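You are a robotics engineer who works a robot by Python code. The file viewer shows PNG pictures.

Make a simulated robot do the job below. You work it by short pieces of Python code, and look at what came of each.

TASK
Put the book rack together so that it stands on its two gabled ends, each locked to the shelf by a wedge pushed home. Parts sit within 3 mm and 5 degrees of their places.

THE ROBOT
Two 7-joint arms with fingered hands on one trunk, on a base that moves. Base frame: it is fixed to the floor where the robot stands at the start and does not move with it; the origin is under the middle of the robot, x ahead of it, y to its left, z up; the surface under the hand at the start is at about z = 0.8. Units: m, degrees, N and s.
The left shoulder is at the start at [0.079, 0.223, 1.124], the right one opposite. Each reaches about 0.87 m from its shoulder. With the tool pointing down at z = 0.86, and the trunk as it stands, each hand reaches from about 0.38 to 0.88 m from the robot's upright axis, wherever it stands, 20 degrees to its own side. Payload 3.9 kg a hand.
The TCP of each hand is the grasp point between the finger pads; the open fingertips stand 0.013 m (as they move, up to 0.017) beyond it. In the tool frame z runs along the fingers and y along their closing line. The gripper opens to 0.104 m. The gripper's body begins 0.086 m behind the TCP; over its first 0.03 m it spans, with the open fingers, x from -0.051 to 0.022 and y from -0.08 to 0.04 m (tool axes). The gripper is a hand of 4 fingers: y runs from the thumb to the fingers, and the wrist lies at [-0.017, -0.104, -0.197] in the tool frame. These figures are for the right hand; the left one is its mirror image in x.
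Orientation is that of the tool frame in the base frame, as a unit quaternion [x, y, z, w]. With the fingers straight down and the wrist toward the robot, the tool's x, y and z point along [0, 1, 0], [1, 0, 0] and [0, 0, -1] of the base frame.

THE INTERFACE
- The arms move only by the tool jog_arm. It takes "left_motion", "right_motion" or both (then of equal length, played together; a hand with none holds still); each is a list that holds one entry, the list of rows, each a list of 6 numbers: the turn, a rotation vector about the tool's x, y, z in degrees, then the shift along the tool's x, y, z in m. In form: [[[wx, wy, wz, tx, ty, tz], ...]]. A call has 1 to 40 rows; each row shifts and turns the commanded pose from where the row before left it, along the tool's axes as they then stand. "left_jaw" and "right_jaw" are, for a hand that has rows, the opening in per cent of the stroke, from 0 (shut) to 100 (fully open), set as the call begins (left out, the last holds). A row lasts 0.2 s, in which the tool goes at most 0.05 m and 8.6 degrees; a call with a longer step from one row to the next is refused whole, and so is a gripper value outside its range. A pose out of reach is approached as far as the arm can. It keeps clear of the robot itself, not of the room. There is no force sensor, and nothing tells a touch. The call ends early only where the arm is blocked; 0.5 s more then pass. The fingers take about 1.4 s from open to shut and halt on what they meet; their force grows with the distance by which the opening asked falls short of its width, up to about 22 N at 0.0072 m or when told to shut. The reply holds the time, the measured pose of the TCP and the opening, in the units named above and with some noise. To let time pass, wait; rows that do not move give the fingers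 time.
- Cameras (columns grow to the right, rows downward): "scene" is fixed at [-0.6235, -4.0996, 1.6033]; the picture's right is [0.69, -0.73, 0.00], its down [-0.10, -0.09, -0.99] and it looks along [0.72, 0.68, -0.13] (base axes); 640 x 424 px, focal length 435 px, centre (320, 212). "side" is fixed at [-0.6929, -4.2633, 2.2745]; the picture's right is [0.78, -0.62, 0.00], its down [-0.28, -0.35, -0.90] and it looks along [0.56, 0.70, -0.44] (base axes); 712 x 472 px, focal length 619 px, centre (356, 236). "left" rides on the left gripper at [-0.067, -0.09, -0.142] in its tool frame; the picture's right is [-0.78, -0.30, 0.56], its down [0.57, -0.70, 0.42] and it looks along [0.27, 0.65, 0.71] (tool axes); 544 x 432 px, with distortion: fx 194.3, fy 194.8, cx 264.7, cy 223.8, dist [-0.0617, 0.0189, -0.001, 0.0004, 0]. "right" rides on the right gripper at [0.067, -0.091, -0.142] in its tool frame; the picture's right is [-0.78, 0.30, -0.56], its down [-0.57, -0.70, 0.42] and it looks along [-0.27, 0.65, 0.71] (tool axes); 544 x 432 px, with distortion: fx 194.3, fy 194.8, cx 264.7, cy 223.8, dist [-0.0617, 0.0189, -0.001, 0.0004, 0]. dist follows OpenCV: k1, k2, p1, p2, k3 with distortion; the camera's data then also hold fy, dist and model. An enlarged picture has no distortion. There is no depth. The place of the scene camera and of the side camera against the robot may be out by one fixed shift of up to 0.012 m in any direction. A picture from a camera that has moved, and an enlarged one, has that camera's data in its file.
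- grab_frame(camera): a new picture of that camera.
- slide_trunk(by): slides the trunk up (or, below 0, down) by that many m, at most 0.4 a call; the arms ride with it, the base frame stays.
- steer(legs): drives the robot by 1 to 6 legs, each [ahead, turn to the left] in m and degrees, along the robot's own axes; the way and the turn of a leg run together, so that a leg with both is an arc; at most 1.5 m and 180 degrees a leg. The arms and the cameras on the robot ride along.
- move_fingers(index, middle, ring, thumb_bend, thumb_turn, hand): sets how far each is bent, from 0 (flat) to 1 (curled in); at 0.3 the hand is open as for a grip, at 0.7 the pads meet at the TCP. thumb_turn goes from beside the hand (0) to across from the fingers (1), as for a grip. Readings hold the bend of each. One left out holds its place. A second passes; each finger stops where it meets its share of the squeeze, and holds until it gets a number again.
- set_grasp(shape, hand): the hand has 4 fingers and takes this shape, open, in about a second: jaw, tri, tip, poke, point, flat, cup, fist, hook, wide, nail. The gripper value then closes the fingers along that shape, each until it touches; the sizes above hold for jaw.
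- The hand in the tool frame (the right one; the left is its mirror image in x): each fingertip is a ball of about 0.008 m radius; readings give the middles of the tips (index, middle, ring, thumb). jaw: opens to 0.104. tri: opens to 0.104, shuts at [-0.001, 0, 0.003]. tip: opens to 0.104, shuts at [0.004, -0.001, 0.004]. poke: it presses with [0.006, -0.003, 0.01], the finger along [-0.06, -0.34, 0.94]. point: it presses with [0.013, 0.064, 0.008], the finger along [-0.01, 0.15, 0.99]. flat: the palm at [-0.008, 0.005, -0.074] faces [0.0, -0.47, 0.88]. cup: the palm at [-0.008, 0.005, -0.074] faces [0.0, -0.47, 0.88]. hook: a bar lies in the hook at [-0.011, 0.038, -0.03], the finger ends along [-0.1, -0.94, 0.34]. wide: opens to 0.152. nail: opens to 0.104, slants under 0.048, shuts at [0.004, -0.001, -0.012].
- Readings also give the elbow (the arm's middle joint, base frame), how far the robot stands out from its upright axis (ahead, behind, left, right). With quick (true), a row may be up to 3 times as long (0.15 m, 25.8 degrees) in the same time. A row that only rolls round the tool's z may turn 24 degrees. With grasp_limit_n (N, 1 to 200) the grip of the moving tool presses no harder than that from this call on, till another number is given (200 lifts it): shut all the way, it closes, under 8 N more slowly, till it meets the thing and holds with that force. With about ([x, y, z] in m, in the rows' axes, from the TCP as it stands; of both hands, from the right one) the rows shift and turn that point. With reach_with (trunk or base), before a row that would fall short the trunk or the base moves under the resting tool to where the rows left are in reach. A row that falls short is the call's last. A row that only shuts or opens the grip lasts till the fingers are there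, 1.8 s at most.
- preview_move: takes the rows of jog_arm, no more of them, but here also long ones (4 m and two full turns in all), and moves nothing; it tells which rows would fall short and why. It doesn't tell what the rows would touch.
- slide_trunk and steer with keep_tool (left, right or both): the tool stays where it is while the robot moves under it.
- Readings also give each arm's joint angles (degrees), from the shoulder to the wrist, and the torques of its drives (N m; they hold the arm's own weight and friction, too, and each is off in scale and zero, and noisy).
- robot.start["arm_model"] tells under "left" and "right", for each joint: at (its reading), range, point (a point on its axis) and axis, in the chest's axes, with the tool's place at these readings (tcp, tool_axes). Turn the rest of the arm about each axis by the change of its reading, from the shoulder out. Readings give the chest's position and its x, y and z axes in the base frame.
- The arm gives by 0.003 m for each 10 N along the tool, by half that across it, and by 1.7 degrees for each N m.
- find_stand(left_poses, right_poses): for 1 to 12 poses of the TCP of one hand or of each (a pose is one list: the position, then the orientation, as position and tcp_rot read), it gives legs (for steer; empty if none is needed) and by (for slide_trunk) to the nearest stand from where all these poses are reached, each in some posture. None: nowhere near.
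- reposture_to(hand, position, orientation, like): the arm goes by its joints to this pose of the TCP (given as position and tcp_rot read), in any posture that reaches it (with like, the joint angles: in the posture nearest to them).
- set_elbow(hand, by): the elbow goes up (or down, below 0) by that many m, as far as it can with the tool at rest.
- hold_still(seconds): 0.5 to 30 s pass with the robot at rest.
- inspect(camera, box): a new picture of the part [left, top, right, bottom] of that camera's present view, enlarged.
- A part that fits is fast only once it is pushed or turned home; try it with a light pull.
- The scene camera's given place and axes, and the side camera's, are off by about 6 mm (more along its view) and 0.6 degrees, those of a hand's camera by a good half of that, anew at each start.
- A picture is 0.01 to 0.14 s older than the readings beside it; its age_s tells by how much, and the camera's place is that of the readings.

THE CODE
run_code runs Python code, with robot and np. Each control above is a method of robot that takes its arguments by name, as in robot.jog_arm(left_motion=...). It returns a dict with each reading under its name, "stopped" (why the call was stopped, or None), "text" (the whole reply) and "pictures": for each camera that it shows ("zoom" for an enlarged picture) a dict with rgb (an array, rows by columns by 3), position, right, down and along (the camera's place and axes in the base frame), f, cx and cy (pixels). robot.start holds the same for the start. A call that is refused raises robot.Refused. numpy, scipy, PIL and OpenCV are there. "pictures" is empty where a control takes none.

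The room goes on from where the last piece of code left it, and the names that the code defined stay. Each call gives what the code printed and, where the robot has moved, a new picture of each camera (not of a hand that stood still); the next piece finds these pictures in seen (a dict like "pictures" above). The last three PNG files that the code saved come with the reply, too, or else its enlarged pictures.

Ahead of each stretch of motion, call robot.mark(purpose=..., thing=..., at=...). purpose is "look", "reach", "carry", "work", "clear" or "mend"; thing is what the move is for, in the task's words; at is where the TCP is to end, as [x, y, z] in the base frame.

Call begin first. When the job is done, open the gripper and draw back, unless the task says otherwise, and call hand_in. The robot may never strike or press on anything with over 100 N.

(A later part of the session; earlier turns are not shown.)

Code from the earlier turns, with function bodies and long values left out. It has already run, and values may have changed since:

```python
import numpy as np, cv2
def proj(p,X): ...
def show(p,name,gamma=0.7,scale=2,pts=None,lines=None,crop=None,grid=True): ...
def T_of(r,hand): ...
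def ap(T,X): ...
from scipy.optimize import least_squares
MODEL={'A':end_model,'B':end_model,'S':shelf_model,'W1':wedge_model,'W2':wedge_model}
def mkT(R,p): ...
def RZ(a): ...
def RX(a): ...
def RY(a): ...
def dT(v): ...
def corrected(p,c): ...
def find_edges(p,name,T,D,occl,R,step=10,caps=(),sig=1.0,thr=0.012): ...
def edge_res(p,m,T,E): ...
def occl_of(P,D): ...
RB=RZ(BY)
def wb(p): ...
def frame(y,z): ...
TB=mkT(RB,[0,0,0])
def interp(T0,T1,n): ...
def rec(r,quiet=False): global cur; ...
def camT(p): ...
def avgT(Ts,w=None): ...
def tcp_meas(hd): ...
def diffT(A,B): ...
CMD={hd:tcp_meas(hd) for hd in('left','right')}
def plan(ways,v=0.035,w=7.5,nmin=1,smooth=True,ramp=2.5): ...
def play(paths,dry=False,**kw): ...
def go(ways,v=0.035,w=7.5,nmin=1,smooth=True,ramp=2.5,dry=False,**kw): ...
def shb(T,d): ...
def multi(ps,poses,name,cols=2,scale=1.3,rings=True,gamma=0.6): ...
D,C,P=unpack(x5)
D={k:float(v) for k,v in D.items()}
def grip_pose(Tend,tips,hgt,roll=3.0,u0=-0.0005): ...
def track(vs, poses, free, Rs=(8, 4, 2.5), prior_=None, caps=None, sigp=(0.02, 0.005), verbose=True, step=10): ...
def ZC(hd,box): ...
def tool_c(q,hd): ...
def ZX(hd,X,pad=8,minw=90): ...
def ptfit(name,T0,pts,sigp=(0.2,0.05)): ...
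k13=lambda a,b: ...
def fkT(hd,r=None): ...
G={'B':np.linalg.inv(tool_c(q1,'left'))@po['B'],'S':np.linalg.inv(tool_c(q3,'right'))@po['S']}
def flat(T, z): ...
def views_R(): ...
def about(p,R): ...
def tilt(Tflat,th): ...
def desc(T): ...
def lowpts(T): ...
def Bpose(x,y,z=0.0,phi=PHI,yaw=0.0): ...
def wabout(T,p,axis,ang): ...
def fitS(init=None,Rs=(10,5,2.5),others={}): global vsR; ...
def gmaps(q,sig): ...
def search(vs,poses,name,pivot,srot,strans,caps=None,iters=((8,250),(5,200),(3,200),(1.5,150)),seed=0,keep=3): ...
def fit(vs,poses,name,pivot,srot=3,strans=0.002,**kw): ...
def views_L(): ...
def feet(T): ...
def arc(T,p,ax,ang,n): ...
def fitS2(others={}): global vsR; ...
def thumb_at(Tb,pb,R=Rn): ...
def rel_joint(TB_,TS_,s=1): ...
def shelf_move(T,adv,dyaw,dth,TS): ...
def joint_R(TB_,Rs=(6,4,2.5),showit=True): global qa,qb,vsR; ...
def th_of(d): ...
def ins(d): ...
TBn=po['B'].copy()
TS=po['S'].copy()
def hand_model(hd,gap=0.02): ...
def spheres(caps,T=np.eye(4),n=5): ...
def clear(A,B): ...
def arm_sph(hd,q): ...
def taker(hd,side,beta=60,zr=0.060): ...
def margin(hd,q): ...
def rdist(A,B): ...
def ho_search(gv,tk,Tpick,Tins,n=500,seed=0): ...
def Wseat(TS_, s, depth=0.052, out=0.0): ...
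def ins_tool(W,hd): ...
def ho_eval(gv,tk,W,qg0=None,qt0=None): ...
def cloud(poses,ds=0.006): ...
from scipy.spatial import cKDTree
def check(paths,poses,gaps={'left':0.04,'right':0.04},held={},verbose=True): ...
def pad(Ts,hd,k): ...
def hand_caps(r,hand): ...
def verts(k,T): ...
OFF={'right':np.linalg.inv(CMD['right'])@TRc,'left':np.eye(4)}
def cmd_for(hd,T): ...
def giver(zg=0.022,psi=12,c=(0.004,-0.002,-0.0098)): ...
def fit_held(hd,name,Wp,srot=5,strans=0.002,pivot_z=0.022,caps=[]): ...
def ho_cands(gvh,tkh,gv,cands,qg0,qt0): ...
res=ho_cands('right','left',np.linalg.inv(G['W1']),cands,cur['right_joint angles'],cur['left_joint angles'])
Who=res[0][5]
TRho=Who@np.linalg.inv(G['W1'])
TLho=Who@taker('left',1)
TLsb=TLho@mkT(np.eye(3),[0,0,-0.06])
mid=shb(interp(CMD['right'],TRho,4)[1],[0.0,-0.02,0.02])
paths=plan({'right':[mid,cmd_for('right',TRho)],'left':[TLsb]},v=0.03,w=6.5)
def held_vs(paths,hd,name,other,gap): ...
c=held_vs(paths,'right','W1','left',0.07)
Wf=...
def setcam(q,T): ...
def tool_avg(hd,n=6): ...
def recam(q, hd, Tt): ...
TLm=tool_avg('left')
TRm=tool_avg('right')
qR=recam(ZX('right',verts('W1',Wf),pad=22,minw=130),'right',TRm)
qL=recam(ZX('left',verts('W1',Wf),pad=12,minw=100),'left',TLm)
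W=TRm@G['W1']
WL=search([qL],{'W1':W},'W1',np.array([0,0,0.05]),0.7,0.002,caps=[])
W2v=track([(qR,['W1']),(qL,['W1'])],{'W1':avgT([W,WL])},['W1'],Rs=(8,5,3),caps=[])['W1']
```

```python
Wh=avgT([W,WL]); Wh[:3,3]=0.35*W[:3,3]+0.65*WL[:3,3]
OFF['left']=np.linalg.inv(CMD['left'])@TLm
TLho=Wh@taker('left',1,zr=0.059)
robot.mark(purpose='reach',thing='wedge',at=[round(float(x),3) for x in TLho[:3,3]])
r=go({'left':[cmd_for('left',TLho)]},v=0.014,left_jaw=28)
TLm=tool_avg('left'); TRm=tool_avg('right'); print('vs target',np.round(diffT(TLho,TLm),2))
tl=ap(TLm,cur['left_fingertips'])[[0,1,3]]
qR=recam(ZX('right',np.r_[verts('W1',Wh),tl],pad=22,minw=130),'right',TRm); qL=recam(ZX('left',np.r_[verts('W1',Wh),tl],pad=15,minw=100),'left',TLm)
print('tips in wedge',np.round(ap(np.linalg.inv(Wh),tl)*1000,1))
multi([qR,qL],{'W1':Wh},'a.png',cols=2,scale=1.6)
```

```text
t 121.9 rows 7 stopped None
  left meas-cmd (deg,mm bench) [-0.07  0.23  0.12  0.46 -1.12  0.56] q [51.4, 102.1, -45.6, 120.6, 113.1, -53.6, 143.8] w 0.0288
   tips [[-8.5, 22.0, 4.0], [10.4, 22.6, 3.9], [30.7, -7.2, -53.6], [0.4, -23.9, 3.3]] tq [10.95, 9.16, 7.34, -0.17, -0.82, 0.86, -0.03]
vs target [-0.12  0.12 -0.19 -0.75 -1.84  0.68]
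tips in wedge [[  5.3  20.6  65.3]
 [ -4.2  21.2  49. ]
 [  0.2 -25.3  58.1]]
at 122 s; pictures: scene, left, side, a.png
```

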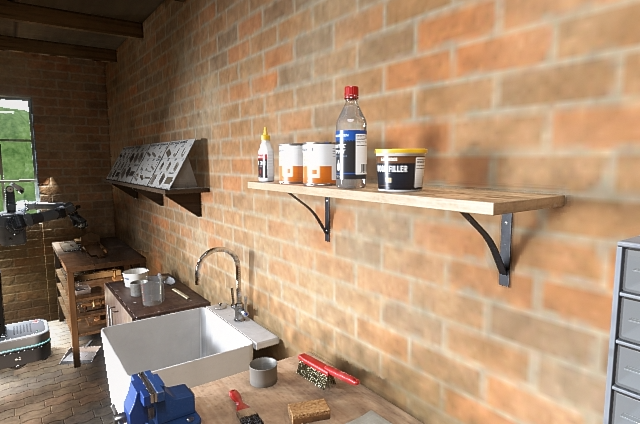

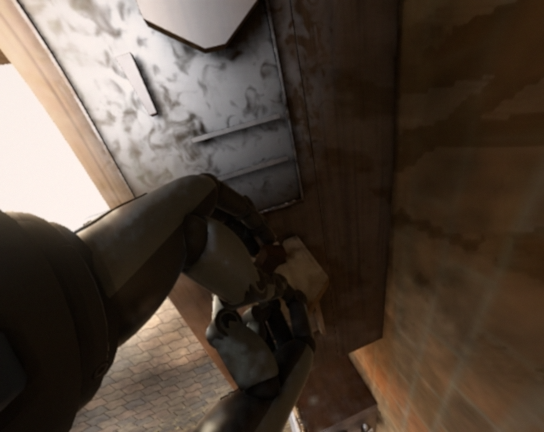

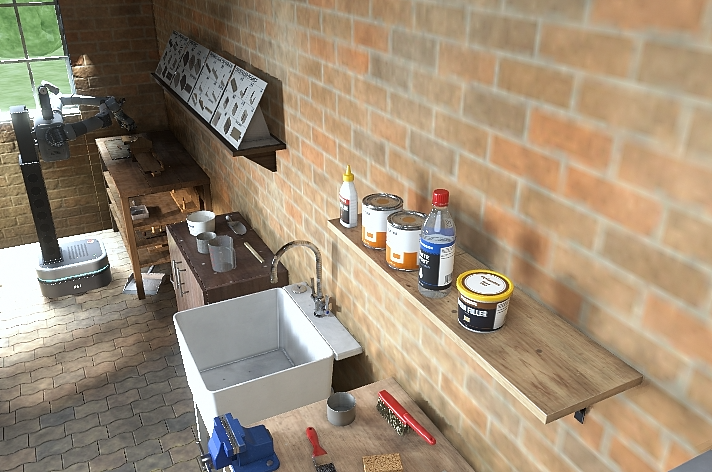

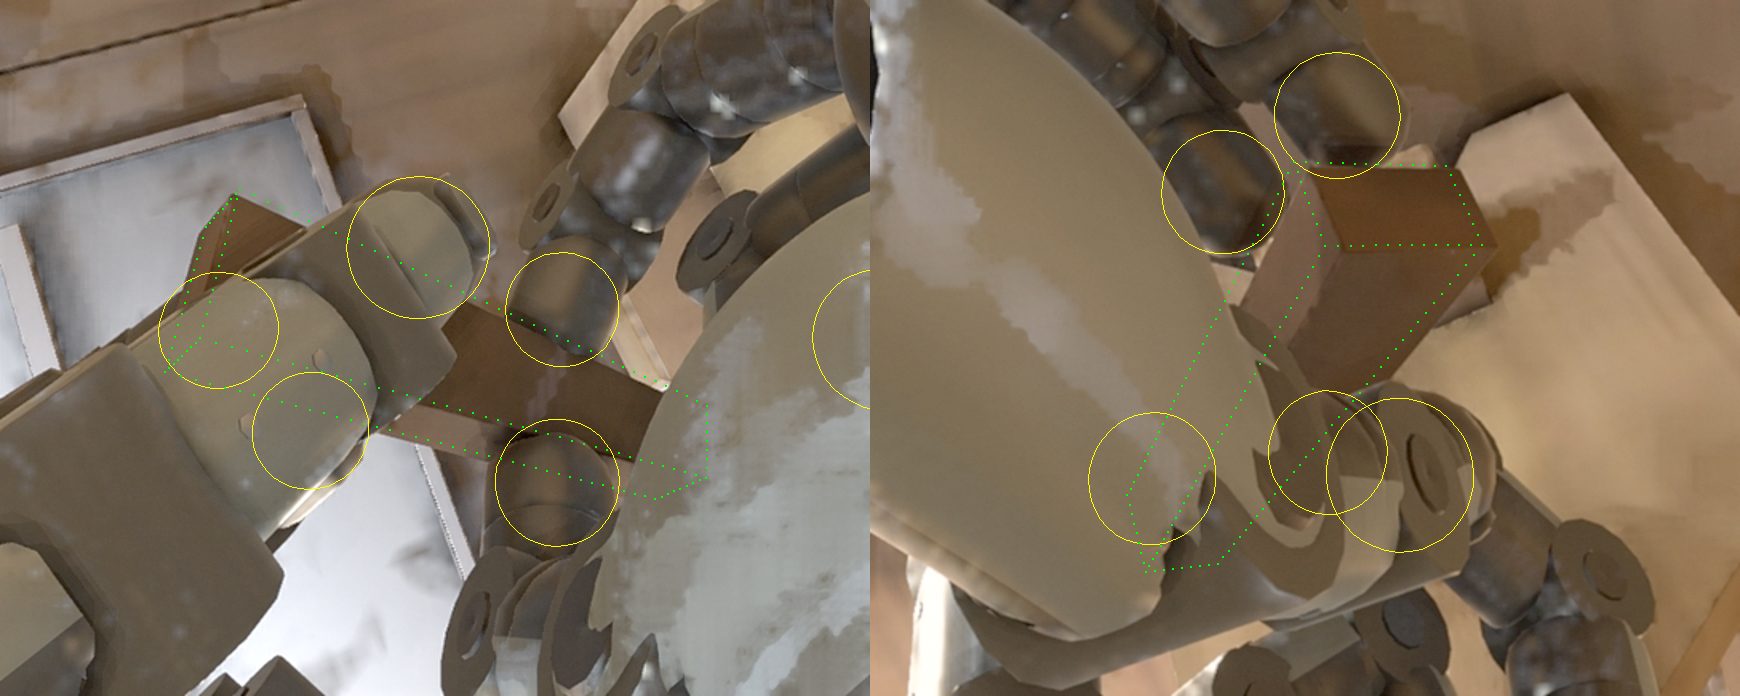

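```python
r=robot.jog_arm(left_motion=[[[0,0,0,0,0,0]]],left_jaw=0,grasp_limit_n=14); rec(r,True)
print(r['clock'],r['left_gripper_width'],r['left_fingertips'],r['left_bend'],r['right_gripper_width'])
TLm=tool_avg('left'); TRm=tool_avg('right'); tl=ap(TLm,cur['left_fingertips'])[[0,1,3]]
qR=recam(ZX('right',np.r_[verts('W1',Wh),tl],pad=22,minw=130),'right',TRm); qL=recam(ZX('left',np.r_[verts('W1',Wh),tl],pad=15,minw=100),'left',TLm)
print('tips in wedge',np.round(ap(np.linalg.inv(Wh),tl)*1000,1))
multi([qR,qL],{'W1':Wh},'a.png',cols=2,scale=1.6)
```

```text
123.8 0.0076 [[-0.0072, 0.0112, 0.0038], [0.0095, 0.0116, 0.0034], [0.0306, -0.0071, -0.0605], [0.0001, -0.0098, 0.0022]] [0.67, 0.67, 0.99, 0.67, 1.0] 0.0084
tips in wedge [[  4.4  10.   64.4]
 [ -4.4  10.4  50.2]
 [ -0.7 -11.   58.9]]
at 124 s; pictures: scene, left, side, a.png
```

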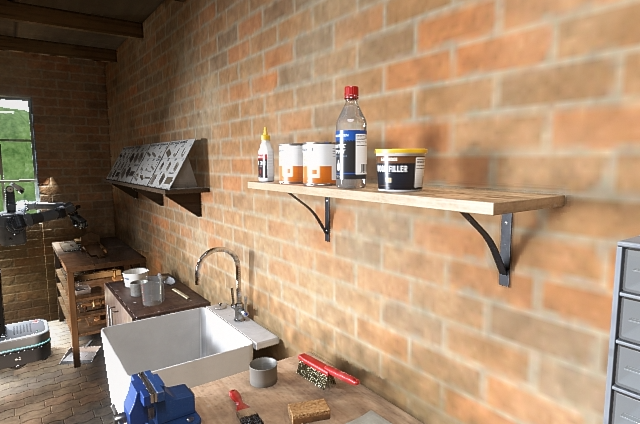

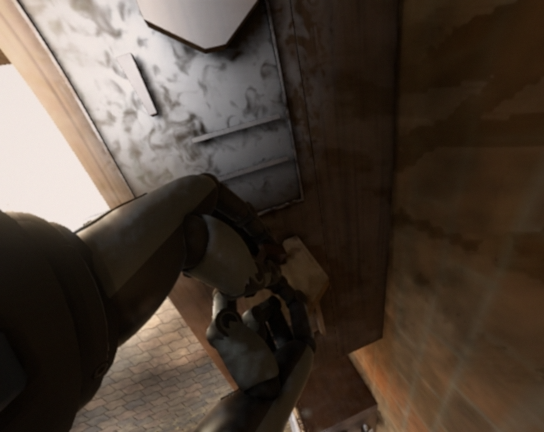

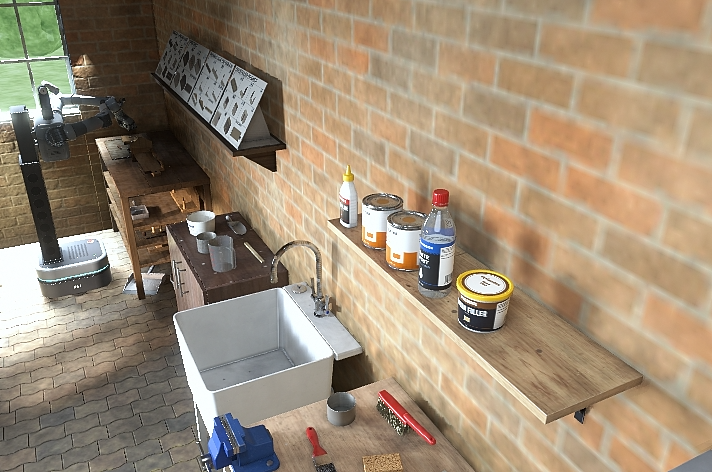

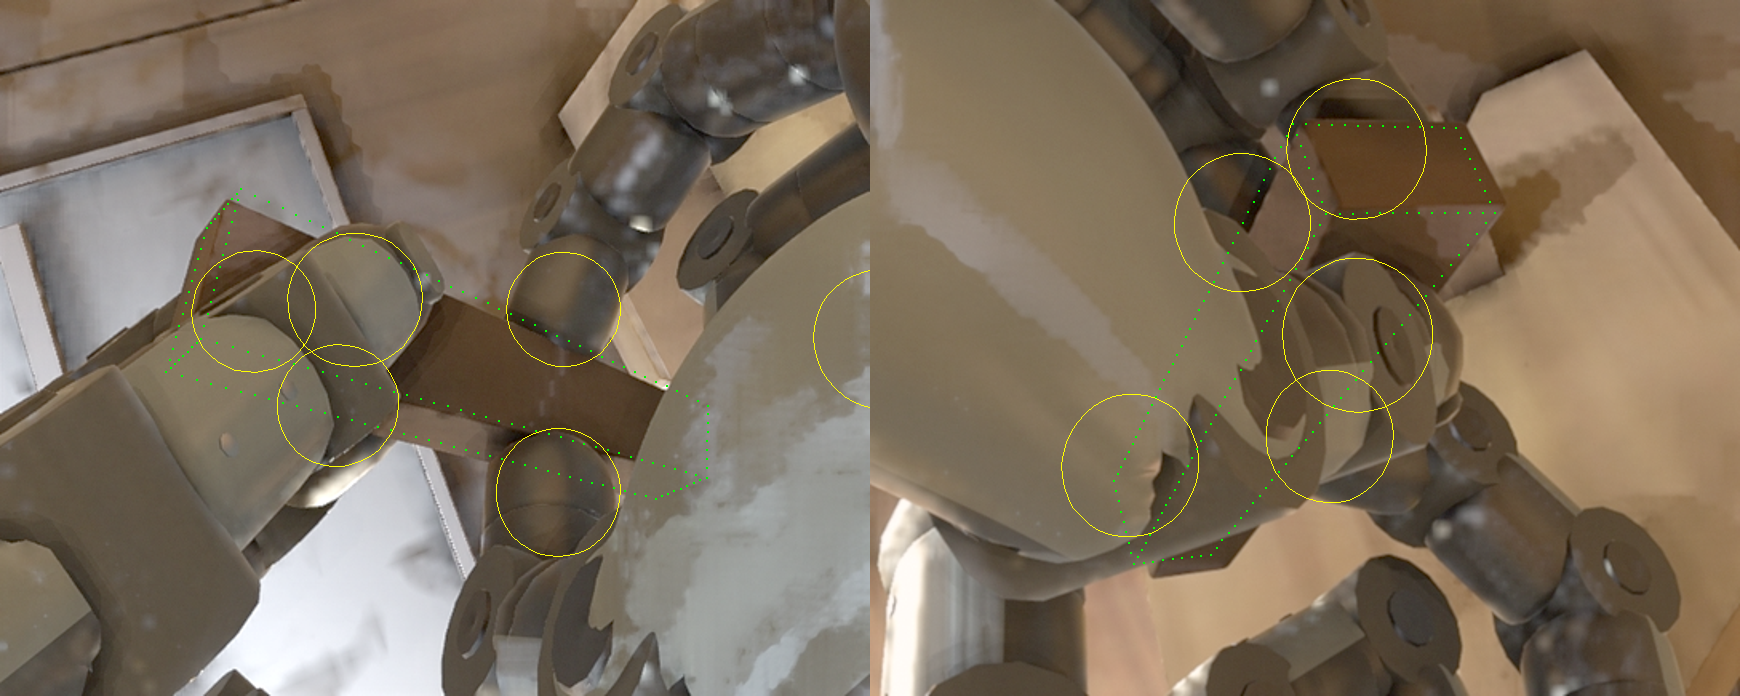

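```python
GL=np.linalg.inv(TLm)@Wh; print(np.round(GL,3))
def Wins(TS_,s,Gt,depth,d=0.0036,tilt=3.73,dx=0.0):
    # wedge with its inner face parallel to the end's face at distance d, tip 'depth' below the tenon's top; returns tool pose
    y=0.150+0.0176+d+D['w0']/2
    for fl in (0,180):
        W=TS_@mkT(RX(-s*tilt)@RZ(90+fl),[dx,s*y,0.009-depth]); T=W@np.linalg.inv(Gt)
        if wb(T[:3,1])[0]>0.5: return T,W
Tpre,Wpre=Wins(TS,1,GL,-0.014,d=0.005)
print(np.round(wb(Tpre[:3,3])*1000),np.round(RB.T@Tpre[:3,:3],2).T.tolist(), np.round(wb(Wpre[:3,3])*1000))
R0=CMD['right']; away=Wh[:3,:3]@np.array([0,-0.03,-0.02]); R1=R0.copy(); R1[:3,3]+=away
TRv=TB@mkT(RZ(8)@RY(-12)@frame([1,0,0],[0,0,-1]),[0.55,0.085,0.915])
R2=shb(interp(R1,TRv,2)[0],[-0.01,0,0.045])
pr=plan({'right':[R1,R2,cmd_for('right',TRv)]},v=0.03,w=7)['right']
L1=shb(interp(CMD['left'],Tpre,2)[0],[0.0,0.025,0.015])
pl=plan({'left':[L1,shb(cmd_for('left',Tpre),[0,0.012,0.006]),cmd_for('left',Tpre)]},v=0.03,w=7.5)['left']
pr=[CMD['right']]*2+pr; pl=[CMD['left']]*5+pl; n=max(len(pr),len(pl)); paths={'right':pr+[pr[-1]]*(n-len(pr)),'left':pl+[pl[-1]]*(n-len(pl))}
G['W1']=GL
check(paths,{'B':TBn,'S':TS,'A':P['A'],'W2':P['W2']},gaps={'left':0.008,'right':0.03},held={'left':'W1'})
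print(held_vs(paths,'left','W1','right',0.03))
play(paths,dry=True)
```

```text
[[-0.503 -0.001 -0.864  0.051]
 [ 0.     1.    -0.002  0.001]
 [ 0.864 -0.001 -0.503  0.032]
 [ 0.     0.     0.     1.   ]]
[704. 152. 940.] [[-0.05, 0.55, -0.83], [1.0, 0.08, -0.01], [0.06, -0.83, -0.55]] [705. 153. 880.]
L hand, arm, low [held, low] | R hand, arm, low [held, low] | between (mm)
[[135 307 149 112 194  48 216 163  10]
 [135 307 149 112 194  48 216 163  10]
 [135 307 149 112 194  45 218 167  12]
 [135 307 149 112 194  38 228 179  24]
 [135 307 149 112 194  31 236 186  49]
 [135 307 148 111 193  28 241 189  60]
 [132 304 146 109 189  31 248 191  70]
 [129 298 142 106 182  38 254 193  84]
 [124 291 138 101 174  45 257 194 101]
 [118 284 135  96 166  46 255 189 115]
 [111 276 132  92 158  42 248 169 123]
 [104 267 130  86 150  38 239 144 130]
 [ 94 258 128  80 142  38 231 118 138]
 [ 85 248 125  70 133  41 227 102 140]
 [ 75 238 122  60 125  42 226  97 136]
 [ 64 226 120  49 116  42 226  97 129]
 [ 51 213 116  37 107  42 226  97 121]
 [ 37 198 112  27  98  42 226  97 113]
 [ 18 181 108  19  87  42 226  97 103]
 [  4 167 103   8  81  42 226  97  95]
 [ -1 162 100   3  78  42 226  97  92]]
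end q {'left': array([ 39.,  80., -54., 120.,  60., -15.,  88.]), 'right': array([ 95.,  42., -99., 136.,  34., -85., 118.])}
[  5.   5.   5.   7.  16.  31.  46.  63.  79.  94. 105. 114. 123. 127. 130. 130. 130. 127. 117. 107. 103.]
PREVIEW 21 rows: every row is in reach
left fingertips at the last pose, as now bent (base frame): [[0.732, 0.006, 0.943], [0.732, 0.016, 0.927], [0.721, 0.082, 0.947], [0.709, 0.014, 0.938]]
right fingertips at the last pose, as now bent (base frame): [[0.564, -0.014, 0.928], [0.542, -0.032, 0.97], [0.537, -0.051, 0.976], [0.538, -0.019, 0.924]]
at 124 s; pictures: scene, side
```

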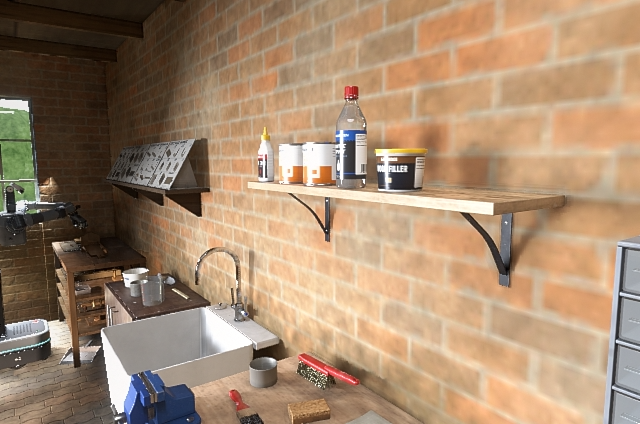

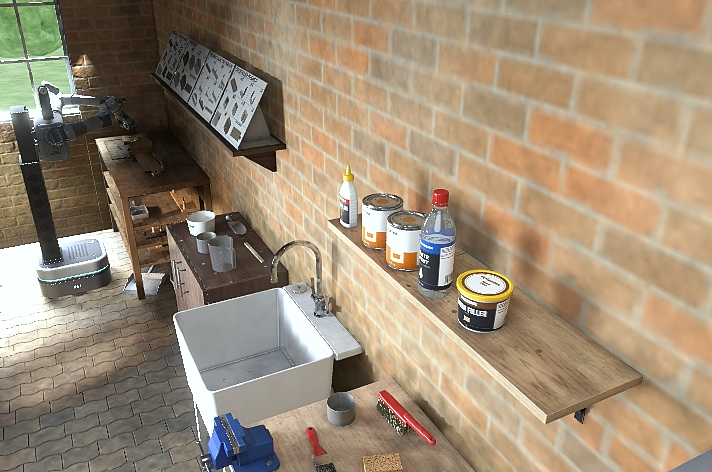

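```python
Tpre,Wpre=Wins(TS,1,GL,-0.014,d=0.013)
L1=shb(interp(CMD['left'],Tpre,2)[0],[0.0,0.02,0.015])
pl=plan({'left':[L1,shb(cmd_for('left',Tpre),[0,0.012,0.006]),cmd_for('left',Tpre)]},v=0.03,w=7.5)['left']
pl=[CMD['left']]*5+pl; n=max(len(pr),len(pl)); paths={'right':pr+[pr[-1]]*(n-len(pr)),'left':pl+[pl[-1]]*(n-len(pl))}
robot.mark(purpose='carry',thing='wedge',at=[round(float(x),3) for x in Tpre[:3,3]])
r=play(paths,right_jaw=32)
TLm=tool_avg('left'); TRm=tool_avg('right'); Wp=TLm@GL
def holepts(TS_,s): return ap(TS_,[[sx*0.025,s*y,0.009] for sx in(-1,1) for y in(0.168,0.212)])
X=np.r_[verts('W1',Wp),holepts(TS,1)]
qR=recam(ZX('right',X,pad=15,minw=110),'right',TRm); qL=recam(ZX('left',X,pad=15,minw=100),'left',TLm)
multi([qR,qL],{'W1':Wp,'S':TS,'B':TBn},'a.png',cols=2,scale=1.6)
```

```text
t 129.4 rows 21 stopped None
  right meas-cmd (deg,mm bench) [ 0.01  0.16  0.02 -0.03 -1.24 -0.37] q [95.1, 42.4, -100.0, 136.3, 33.6, -84.1, 118.3] w 0.0319
   tips [[9.9, 23.1, -10.7], [-10.6, -3.3, -45.5], [-30.0, -7.6, -53.3], [0.1, -26.0, -12.9]] tq [12.79, 3.85, 7.07, 0.01, -1.27, -0.44, 0.05]
  left meas-cmd (deg,mm bench) [ 0.1   0.12 -0.06  0.15 -1.57  1.03] q [39.9, 81.5, -55.1, 120.0, 62.4, -14.1, 86.0] w 0.0074
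   tips [[-7.2, 11.2, 3.8], [9.5, 11.6, 3.4], [29.1, -3.6, -63.7], [-0.3, -12.3, 2.1]] tq [13.71, 9.29, 7.33, 2.46, -0.88, 1.08, -0.05]
at 129 s; pictures: scene, right, left, side, a.png
```

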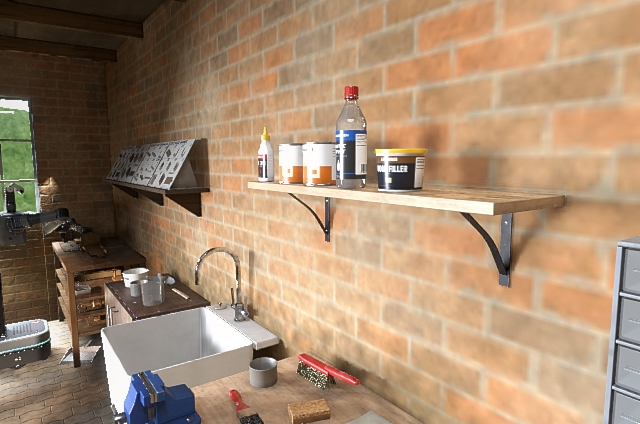

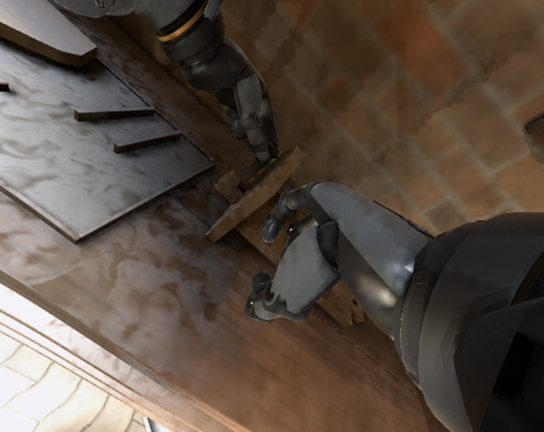

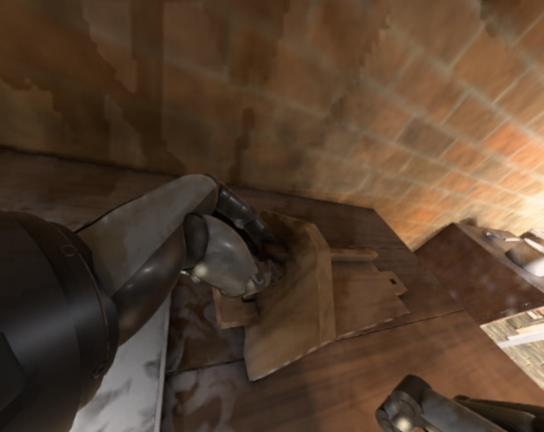

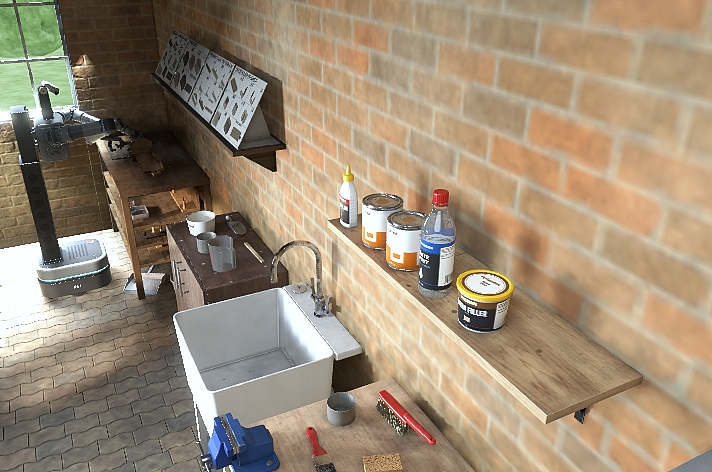

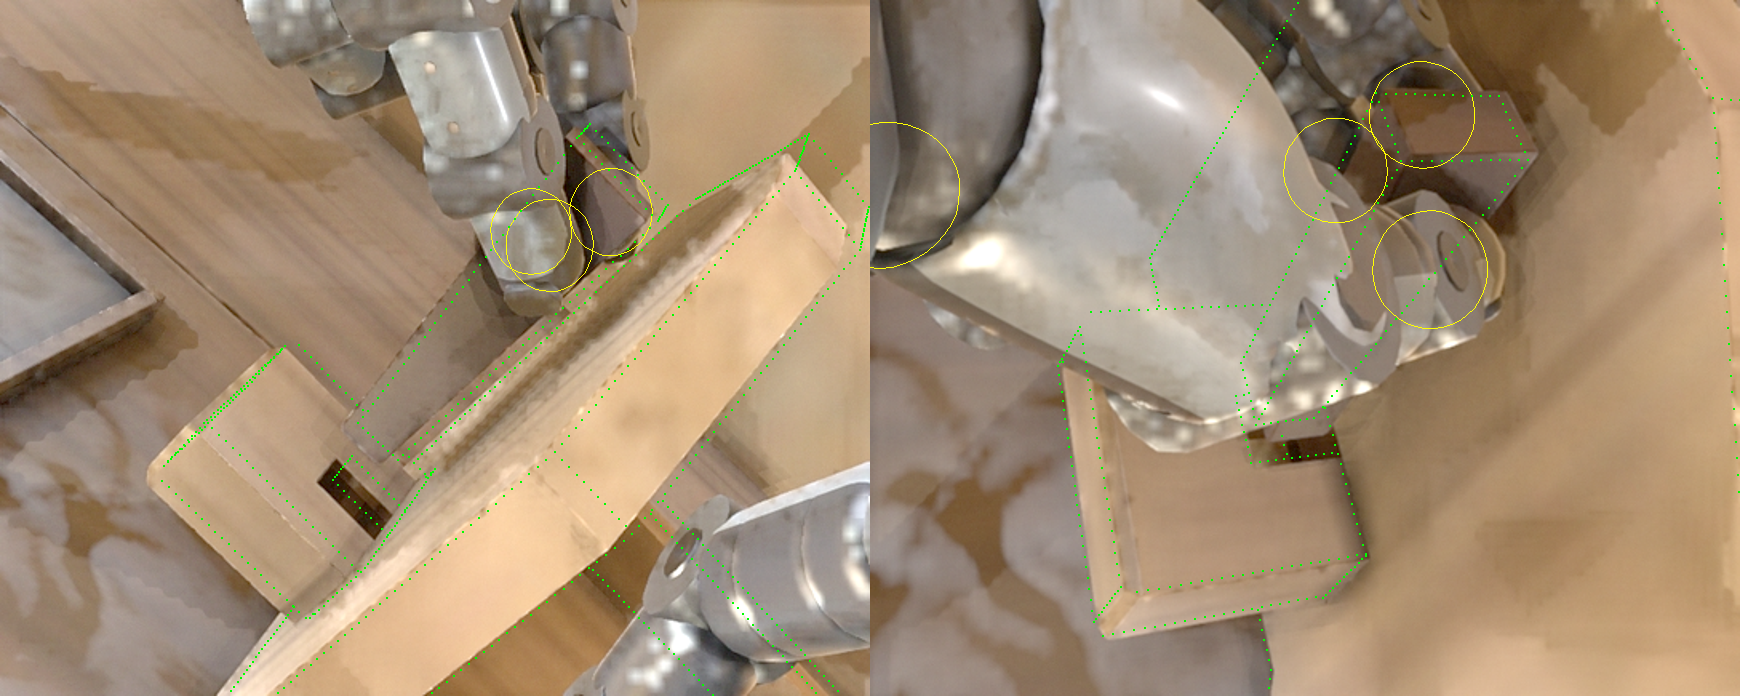

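```python
def joint_fit(vs,poses,groups,camfree,Rs=(10,6,3.5,2.5),caps=[],sig=(0.03,0.003),sigc=(0.01,0.001),step=8,verbose=True,masks=None):
    # vs: (picture,[names],camera key); groups: lists of names that move together; camfree: camera keys with a small free correction
    E={k:MODEL[k](D) for k in poses}; ng=len(groups); x=np.zeros(6*(ng+len(camfree)))
    def st(x):
        o=dict(poses)
        for i,g in enumerate(groups):
            M=poses[g[0]]@dT(x[6*i:6*i+6])@np.linalg.inv(poses[g[0]])
            for k in g: o[k]=M@poses[k]
        qs=[setcam(q,camT(q)@dT(x[6*(ng+camfree.index(c)):][:6])) if c in camfree else q for q,_,c in vs]
        return o,qs
    sg=np.r_[np.tile([sig[0]]*3+[sig[1]]*3,ng),np.tile([sigc[0]]*3+[sigc[1]]*3,len(camfree))]
    for R in Rs:
        po,qs=st(x); oc=occl_of(po,D)
        MS=[(j,m) for j,(q,obs,c) in enumerate(vs) for m in (find_edges(qs[j],o,po[o],D,oc,R,caps=caps,step=step) for o in obs) if m is not None and len(m['idx'])]
        sc=max(0.6,R/5)
        def f(x):
            po,qs=st(x); r=[]
            for j,m in MS:
                e=edge_res(qs[j],m,po[m['name']],E[m['name']])/sc; r.append(np.sign(e)*np.sqrt(np.log1p(e*e)))
            return np.concatenate(r+[x/sg])
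        sol=least_squares(f,x,x_scale=0.003,max_nfev=20); x=sol.x
    po,qs=st(x)
    if verbose:
        for j,m in MS:
            e=edge_res(qs[j],m,po[m['name']],E[m['name']])/m['w']; print('  view',j,m['name'],'n',len(e),'inl',int((abs(e)<1).sum()),end=';')
        print(); print(np.round(x.reshape(-1,6)*np.r_[[57.3]*3,[1000]*3],2))
    return po,qs
def tip_in_shelf(W,TS_):
    M=np.linalg.inv(TS_)@W; c=ap(M,[[0,0,0]])[0]; xa=M[:3,0]*np.sign(M[1,0])
    print('tip centre (shelf mm) x %.2f  y-shoulder %.2f  above top %.2f | axis'%(c[0]*1e3,(abs(c[1])-0.15)*1e3,(c[2]-0.009)*1e3),np.round(np.degrees(M[:2,2]),1),'twist %.1f'%np.degrees(np.arctan2(-xa[0],xa[1])))
    return M
Xs=np.r_[ap(Wp,[[0,0,0.0],[0,0,0.03]]),holepts(TS,1)]
qR2=recam(ZX('right',Xs,pad=5,minw=70),'right',TRm); qL2=recam(ZX('left',np.r_[ap(Wp,[[0,0,0.0]]),holepts(TS,1)],pad=5,minw=70),'left',TLm)
# first bring the right camera onto the rack
po,qs=joint_fit([(qR,['S','B'],'R')],{'S':TS,'B':TBn},[],['R'],Rs=(16,12,8,4),sigc=(0.02,0.001))
dR=np.linalg.inv(camT(qR))@camT(qs[0]); qRc=qs[0]; qR2c=setcam(qR2,camT(qR2)@dR)
multi([qR2c,qL2],{'W1':Wp,'S':TS,'B':TBn},'a.png',cols=2,scale=1.6)
show(qR2,'b.png',scale=2); show(qL2,'c.png',scale=2)
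```

```text
view 0 S n 106 inl 60;  view 0 B n 148 inl 127;
[[ 0.06 -0.02 -0.17  2.91 -1.13  1.39]]
at 129 s; pictures: a.png, b.png, c.png
```

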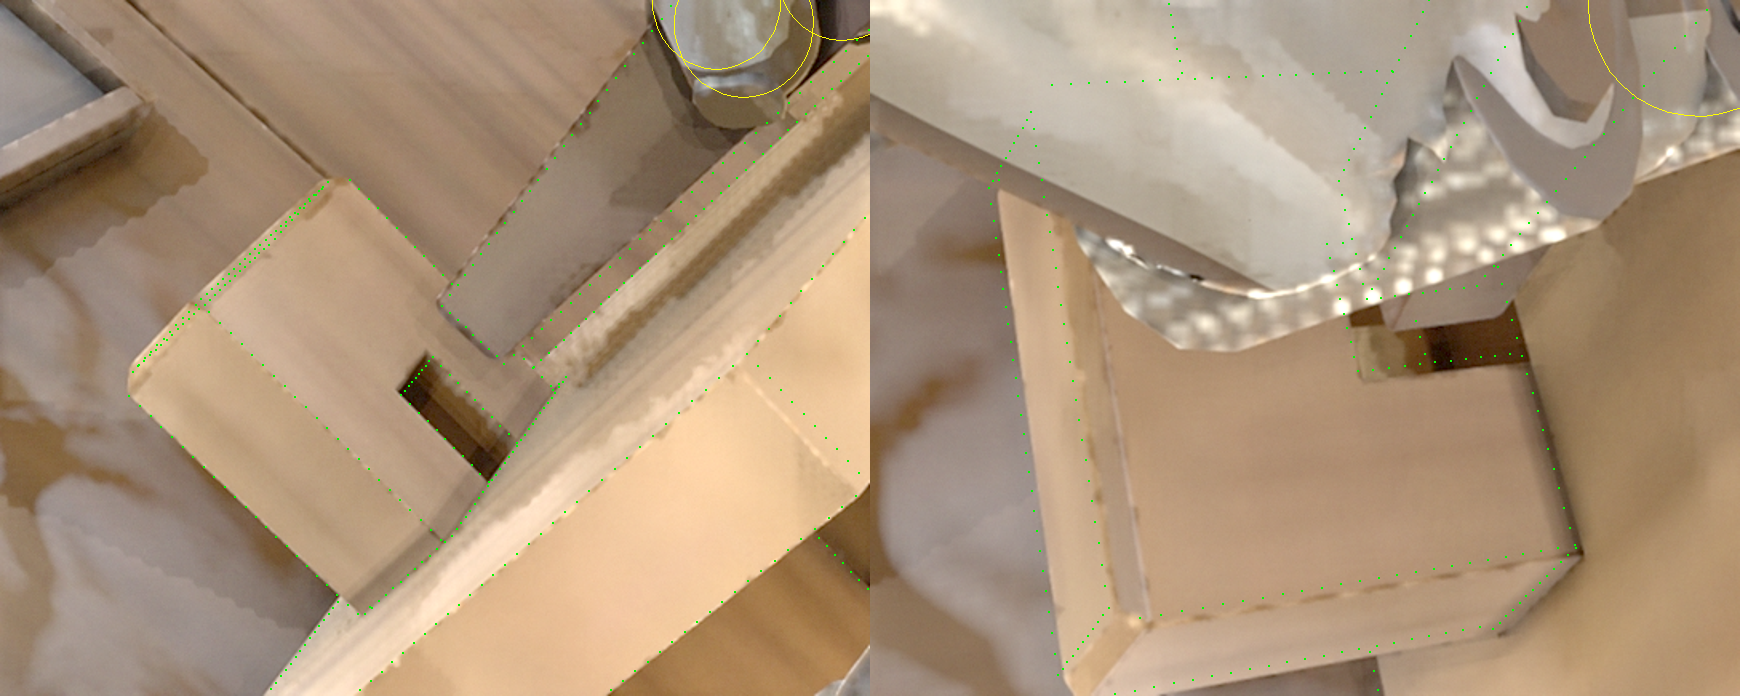

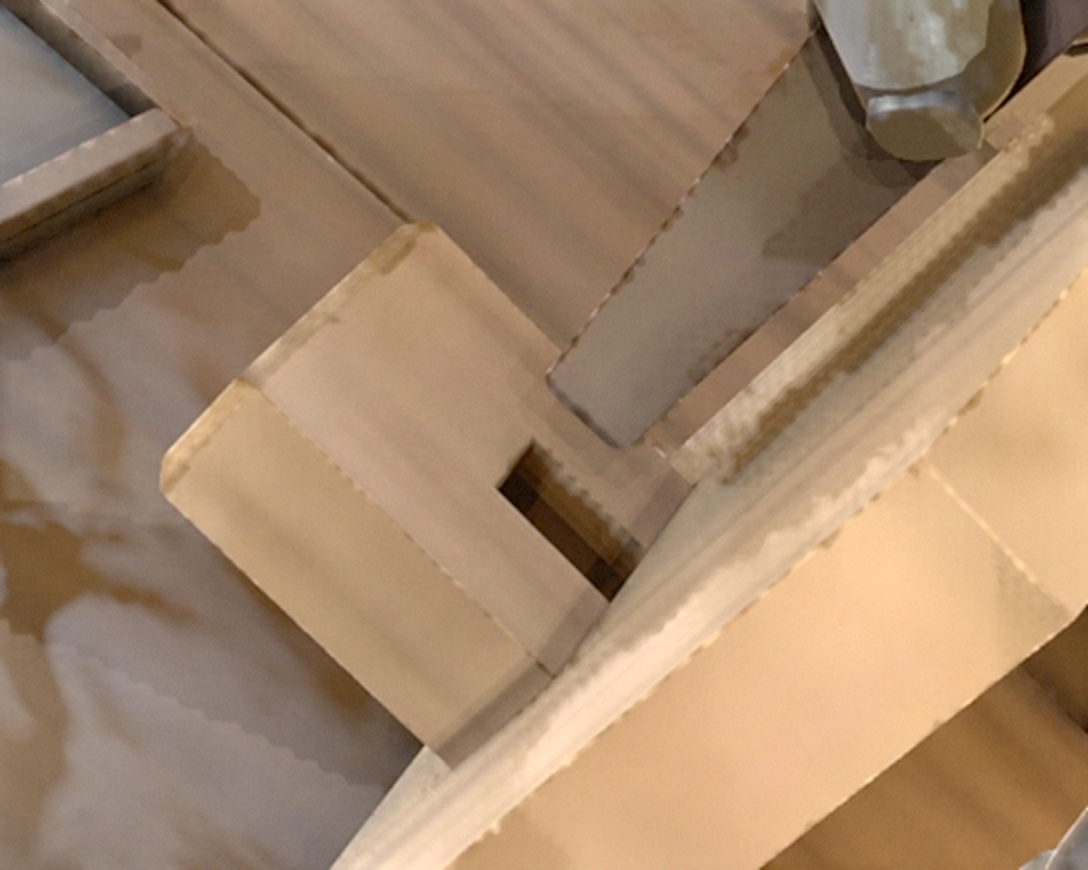

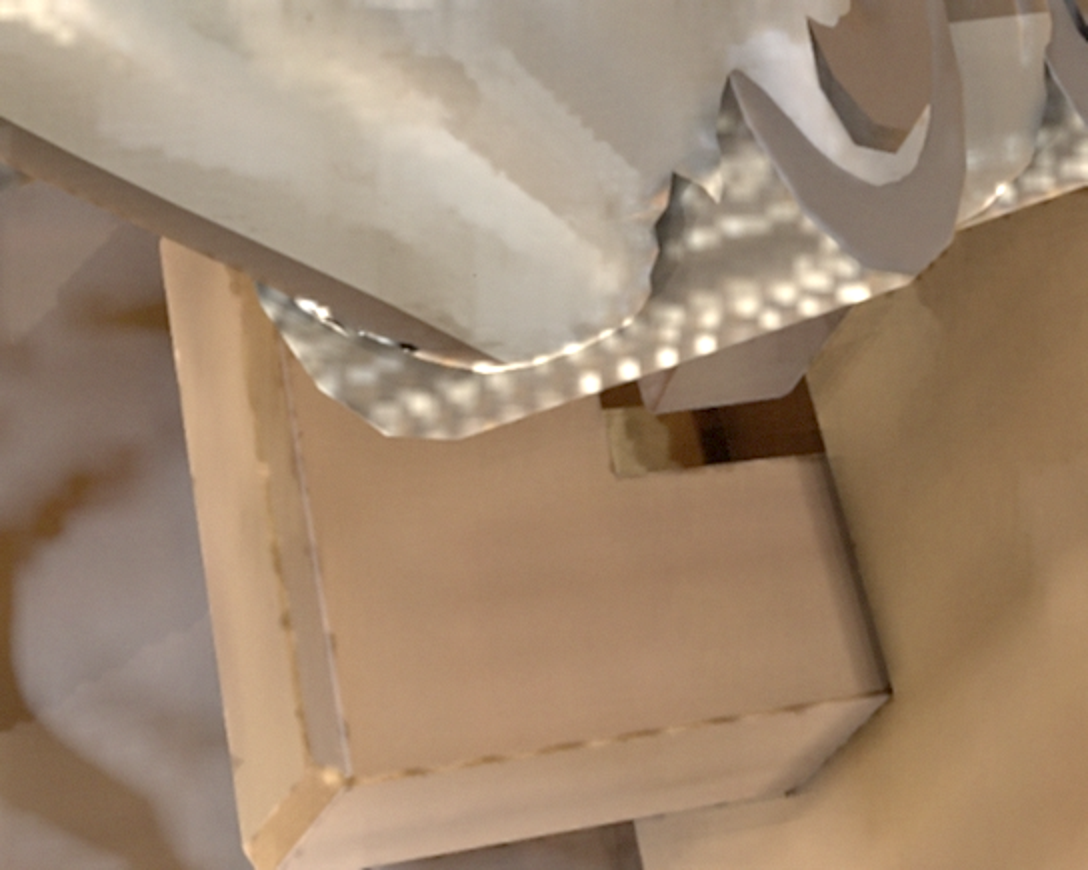

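```python
def capsL(hd): # slim mask of the holding hand
    T=T_of(cur,hd); return [(ap(T,[a])[0],ap(T,[b])[0],r_*0.9) for a,b,r_ in hand_model(hd,0.008)[:15] if True]
print(hand_caps(cur,'left')[0])
def ptsfit(obs,poses,camfree,groups,sig=(0.03,0.004),sigc=(0.004,0.003),lines=()):
    ng=len(groups)
    def st(x):
        o=dict(poses)
        for i,g in enumerate(groups):
            M=poses[g[0]]@dT(x[6*i:6*i+6])@np.linalg.inv(poses[g[0]])
            for k in g: o[k]=M@poses[k]
        return o,(lambda q,c: setcam(q,camT(q)@dT(x[6*(ng+camfree.index(c)):][:6])) if c in camfree else q)
    sg=np.r_[np.tile([sig[0]]*3+[sig[1]]*3,ng),np.tile([sigc[0]]*3+[sigc[1]]*3,len(camfree))]
    def f(x):
        o,cq=st(x); r=[]
        for q,c,k,X,uv in obs: r+=list((proj(cq(q,c),ap(o[k],[X]))[0]-np.array(uv))/1.0)
        for q,c,k,A,B,uv in lines:
            a,b=proj(cq(q,c),ap(o[k],[A,B])); d=(b-a)/np.linalg.norm(b-a); e=np.array(uv)-a; r.append(e[0]*d[1]-e[1]*d[0])
        return np.r_[r,x/sg]
    s=least_squares(f,np.zeros(len(sg)),x_scale=0.003); print('res',np.round(s.fun[:-len(sg)],1)); print(np.round(s.x.reshape(-1,6)*np.r_[[57.3]*3,[1000]*3],2))
    return st(s.x)
Wl=np.linalg.inv(TS)@Wp; print(np.round(Wl,2))
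po,qs=joint_fit([(qRc,['S','B','W1'],'R'),(qR2c,['S','B','W1'],'R'),(qL,['S','B','W1'],'L'),(qL2,['S','B','W1'],'L')],{'S':TS,'B':TBn,'W1':Wp},[['W1']],['R','L'],Rs=(14,10,6,3.5,2.5),caps=capsL('left'),sigc=(0.004,0.002))
M=tip_in_shelf(po['W1'],po['S'])
multi([qs[1],qs[3]],po,'a.png',cols=2,scale=1.6); multi([qs[0],qs[2]],po,'b.png',cols=2,scale=1.6)
```

```text
(array([0.7562, 0.0731, 0.9908]), array([0.7619, 0.038 , 0.9647]), 0.013)
[[-0.01  1.    0.   -0.  ]
 [-1.   -0.01  0.06  0.19]
 [ 0.06 -0.    1.    0.02]
 [ 0.    0.    0.    1.  ]]
  view 0 S n 91 inl 68;  view 0 B n 158 inl 135;  view 0 W1 n 60 inl 48;  view 1 S n 112 inl 81;  view 1 B n 133 inl 98;  view 1 W1 n 63 inl 41;  view 2 S n 60 inl 57;  view 2 B n 18 inl 12;  view 2 W1 n 39 inl 34;  view 3 S n 106 inl 91;  view 3 B n 22 inl 14;
[[-3.17  0.14 -0.37 -0.83 -2.79  1.44]
 [-0.44 -0.33 -0.22  2.35 -2.38 -2.36]
 [-0.62 -0.08 -0.42 -1.42 -2.34  2.9 ]]
tip centre (shelf mm) x -2.96  y-shoulder 36.14  above top 15.36 | axis [3.2 3.2] twist -0.7
at 129 s; pictures: a.png, b.png
```

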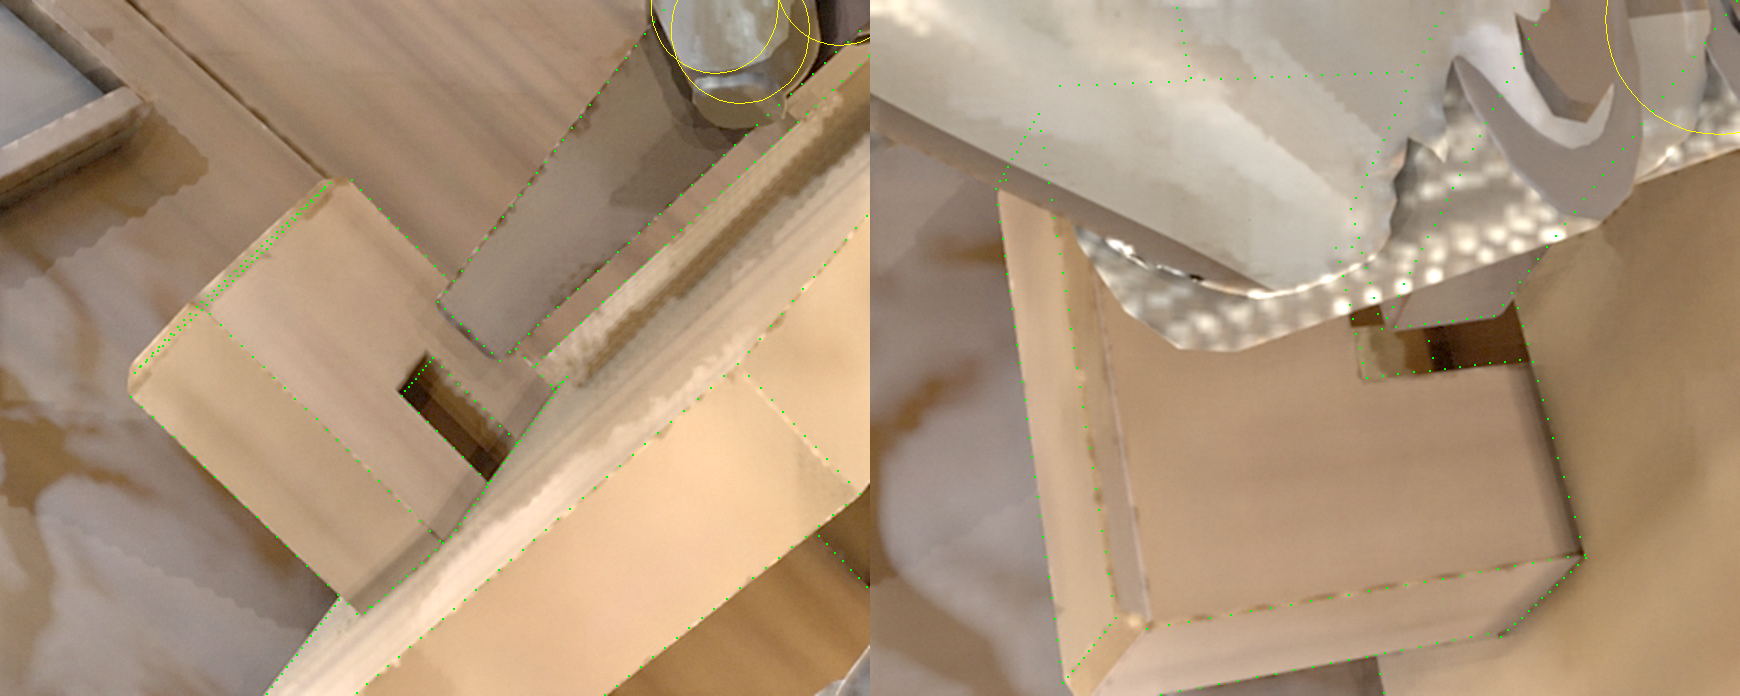

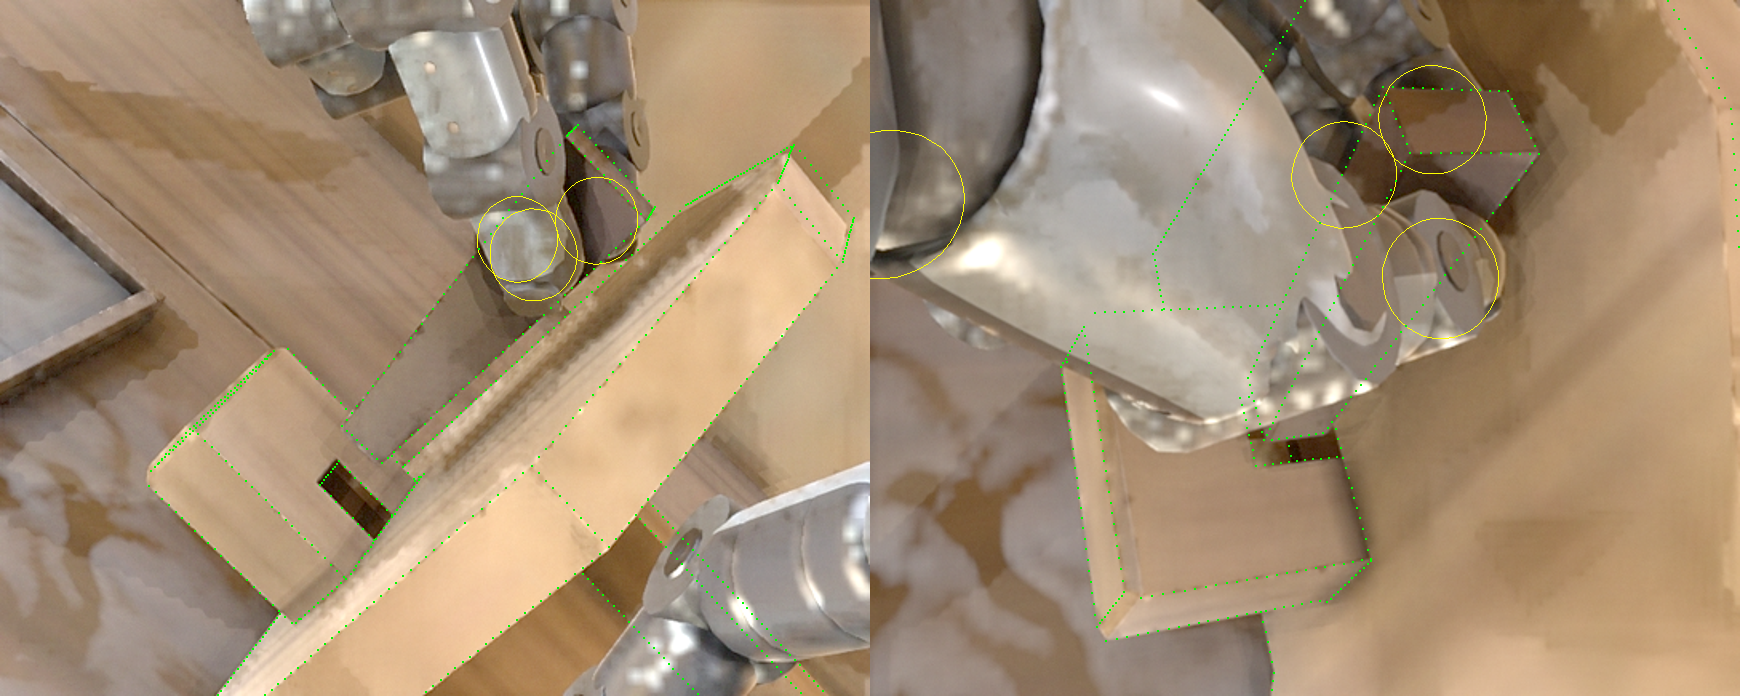

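```python
def Wgoal(TS_,s,Wnow,depth,d=0.0042,tilt=3.7,dx=0.0,tx=0.0):
    y=0.150+0.0176+d+D['w0']/2; c=[TS_@mkT(RY(tx)@RX(-s*tilt)@RZ(90+fl),[dx,s*y,0.009-depth]) for fl in(0,180)]
    return min(c,key=lambda W:rdist(W,Wnow))
def move_part(hd,Wnow,Wg,Tm): # command that takes the held part from Wnow to Wg
    return Wg@np.linalg.inv(Wnow)@CMD[hd]
Wnow=po['W1']; camR=np.linalg.inv(camT(qR))@camT(qs[0]); camL=np.linalg.inv(camT(qL))@camT(qs[2])
Wg=Wgoal(TS,1,Wnow,-0.0035)
Tn=move_part('left',Wnow,Wg,TLm); print(np.round(diffT(CMD['left'],Tn),2))
robot.mark(purpose='work',thing='wedge',at=[round(float(x),3) for x in Tn[:3,3]])
TLm0=TLm
r=go({'left':[Tn]},v=0.006,w=2,nmin=4)
def look_wedge(hd,oth,name,Wp,s,poses,cams,Rs=(10,6,3.5,2.5),save=True):
    Tm={h_:tool_avg(h_) for h_ in('left','right')}; X=np.r_[verts(name,Wp),holepts(poses['S'],s)]; Xs=np.r_[ap(Wp,[[0,0,0.0],[0,0,0.03]]),holepts(poses['S'],s)]; vs=[]
    for h_ in(oth,hd):
        for XX,pd,mw in((X,15,105),(Xs,5,70)):
            q=recam(ZX(h_,XX,pad=pd,minw=mw),h_,Tm[h_]); vs.append((setcam(q,camT(q)@cams[h_]),list(poses)+[name],h_))
    po,qs=joint_fit(vs,{**poses,name:Wp},[[name]],[oth,hd],Rs=Rs,caps=capsL(hd),sigc=(0.002,0.001),sig=(0.02,0.002))
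    for j,h_ in((0,oth),(2,hd)): cams[h_]=cams[h_]@np.linalg.inv(camT(vs[j][0]))@camT(qs[j])
    tip_in_shelf(po[name],po['S'])
    if save: multi([qs[1],qs[3]],po,'a.png',cols=2,scale=1.6,rings=False); multi([vs[1][0],vs[3][0]],None,'b.png',cols=2,scale=1.6,rings=False)
    return po[name],Tm,qs
cams={'right':camR,'left':camL}
Wnow,Tm,qs=look_wedge('left','right','W1',Wg,1,{'S':TS,'B':TBn},cams)
```

```text
[ -0.17  -3.31   0.54   0.18  -6.92 -12.85]
t 130.5 rows 5 stopped None
  left meas-cmd (deg,mm bench) [ 0.09 -0.01 -0.1  -1.36  0.04  0.2 ] q [31.4, 76.5, -49.3, 118.9, 49.1, -13.7, 90.9] w 0.0076
   tips [[-7.2, 11.2, 3.8], [9.5, 11.6, 3.4], [29.1, -3.6, -63.7], [0.4, -12.3, 3.5]] tq [12.61, 8.95, 7.67, 4.23, -0.92, 1.16, 0.04]
  view 0 S n 102 inl 79;  view 0 B n 67 inl 34;  view 0 W1 n 62 inl 55;  view 1 S n 110 inl 80;  view 1 B n 56 inl 33;  view 1 W1 n 71 inl 63;  view 2 S n 60 inl 51;  view 2 B n 11 inl 10;  view 2 W1 n 40 inl 36;  view 3 S n 80 inl 68;  view 3 B n 19 inl 18;
[[-0.9  -0.08 -0.   -1.15 -1.06 -1.35]
 [-0.24  0.11 -0.1  -1.02 -1.43  0.56]
 [ 0.01 -0.06  0.12  0.12 -1.28 -0.5 ]]
tip centre (shelf mm) x -1.06  y-shoulder 28.31  above top 2.08 | axis [0.9 3.8] twist -0.0
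at 131 s; pictures: scene, left, side, a.png, b.png
```

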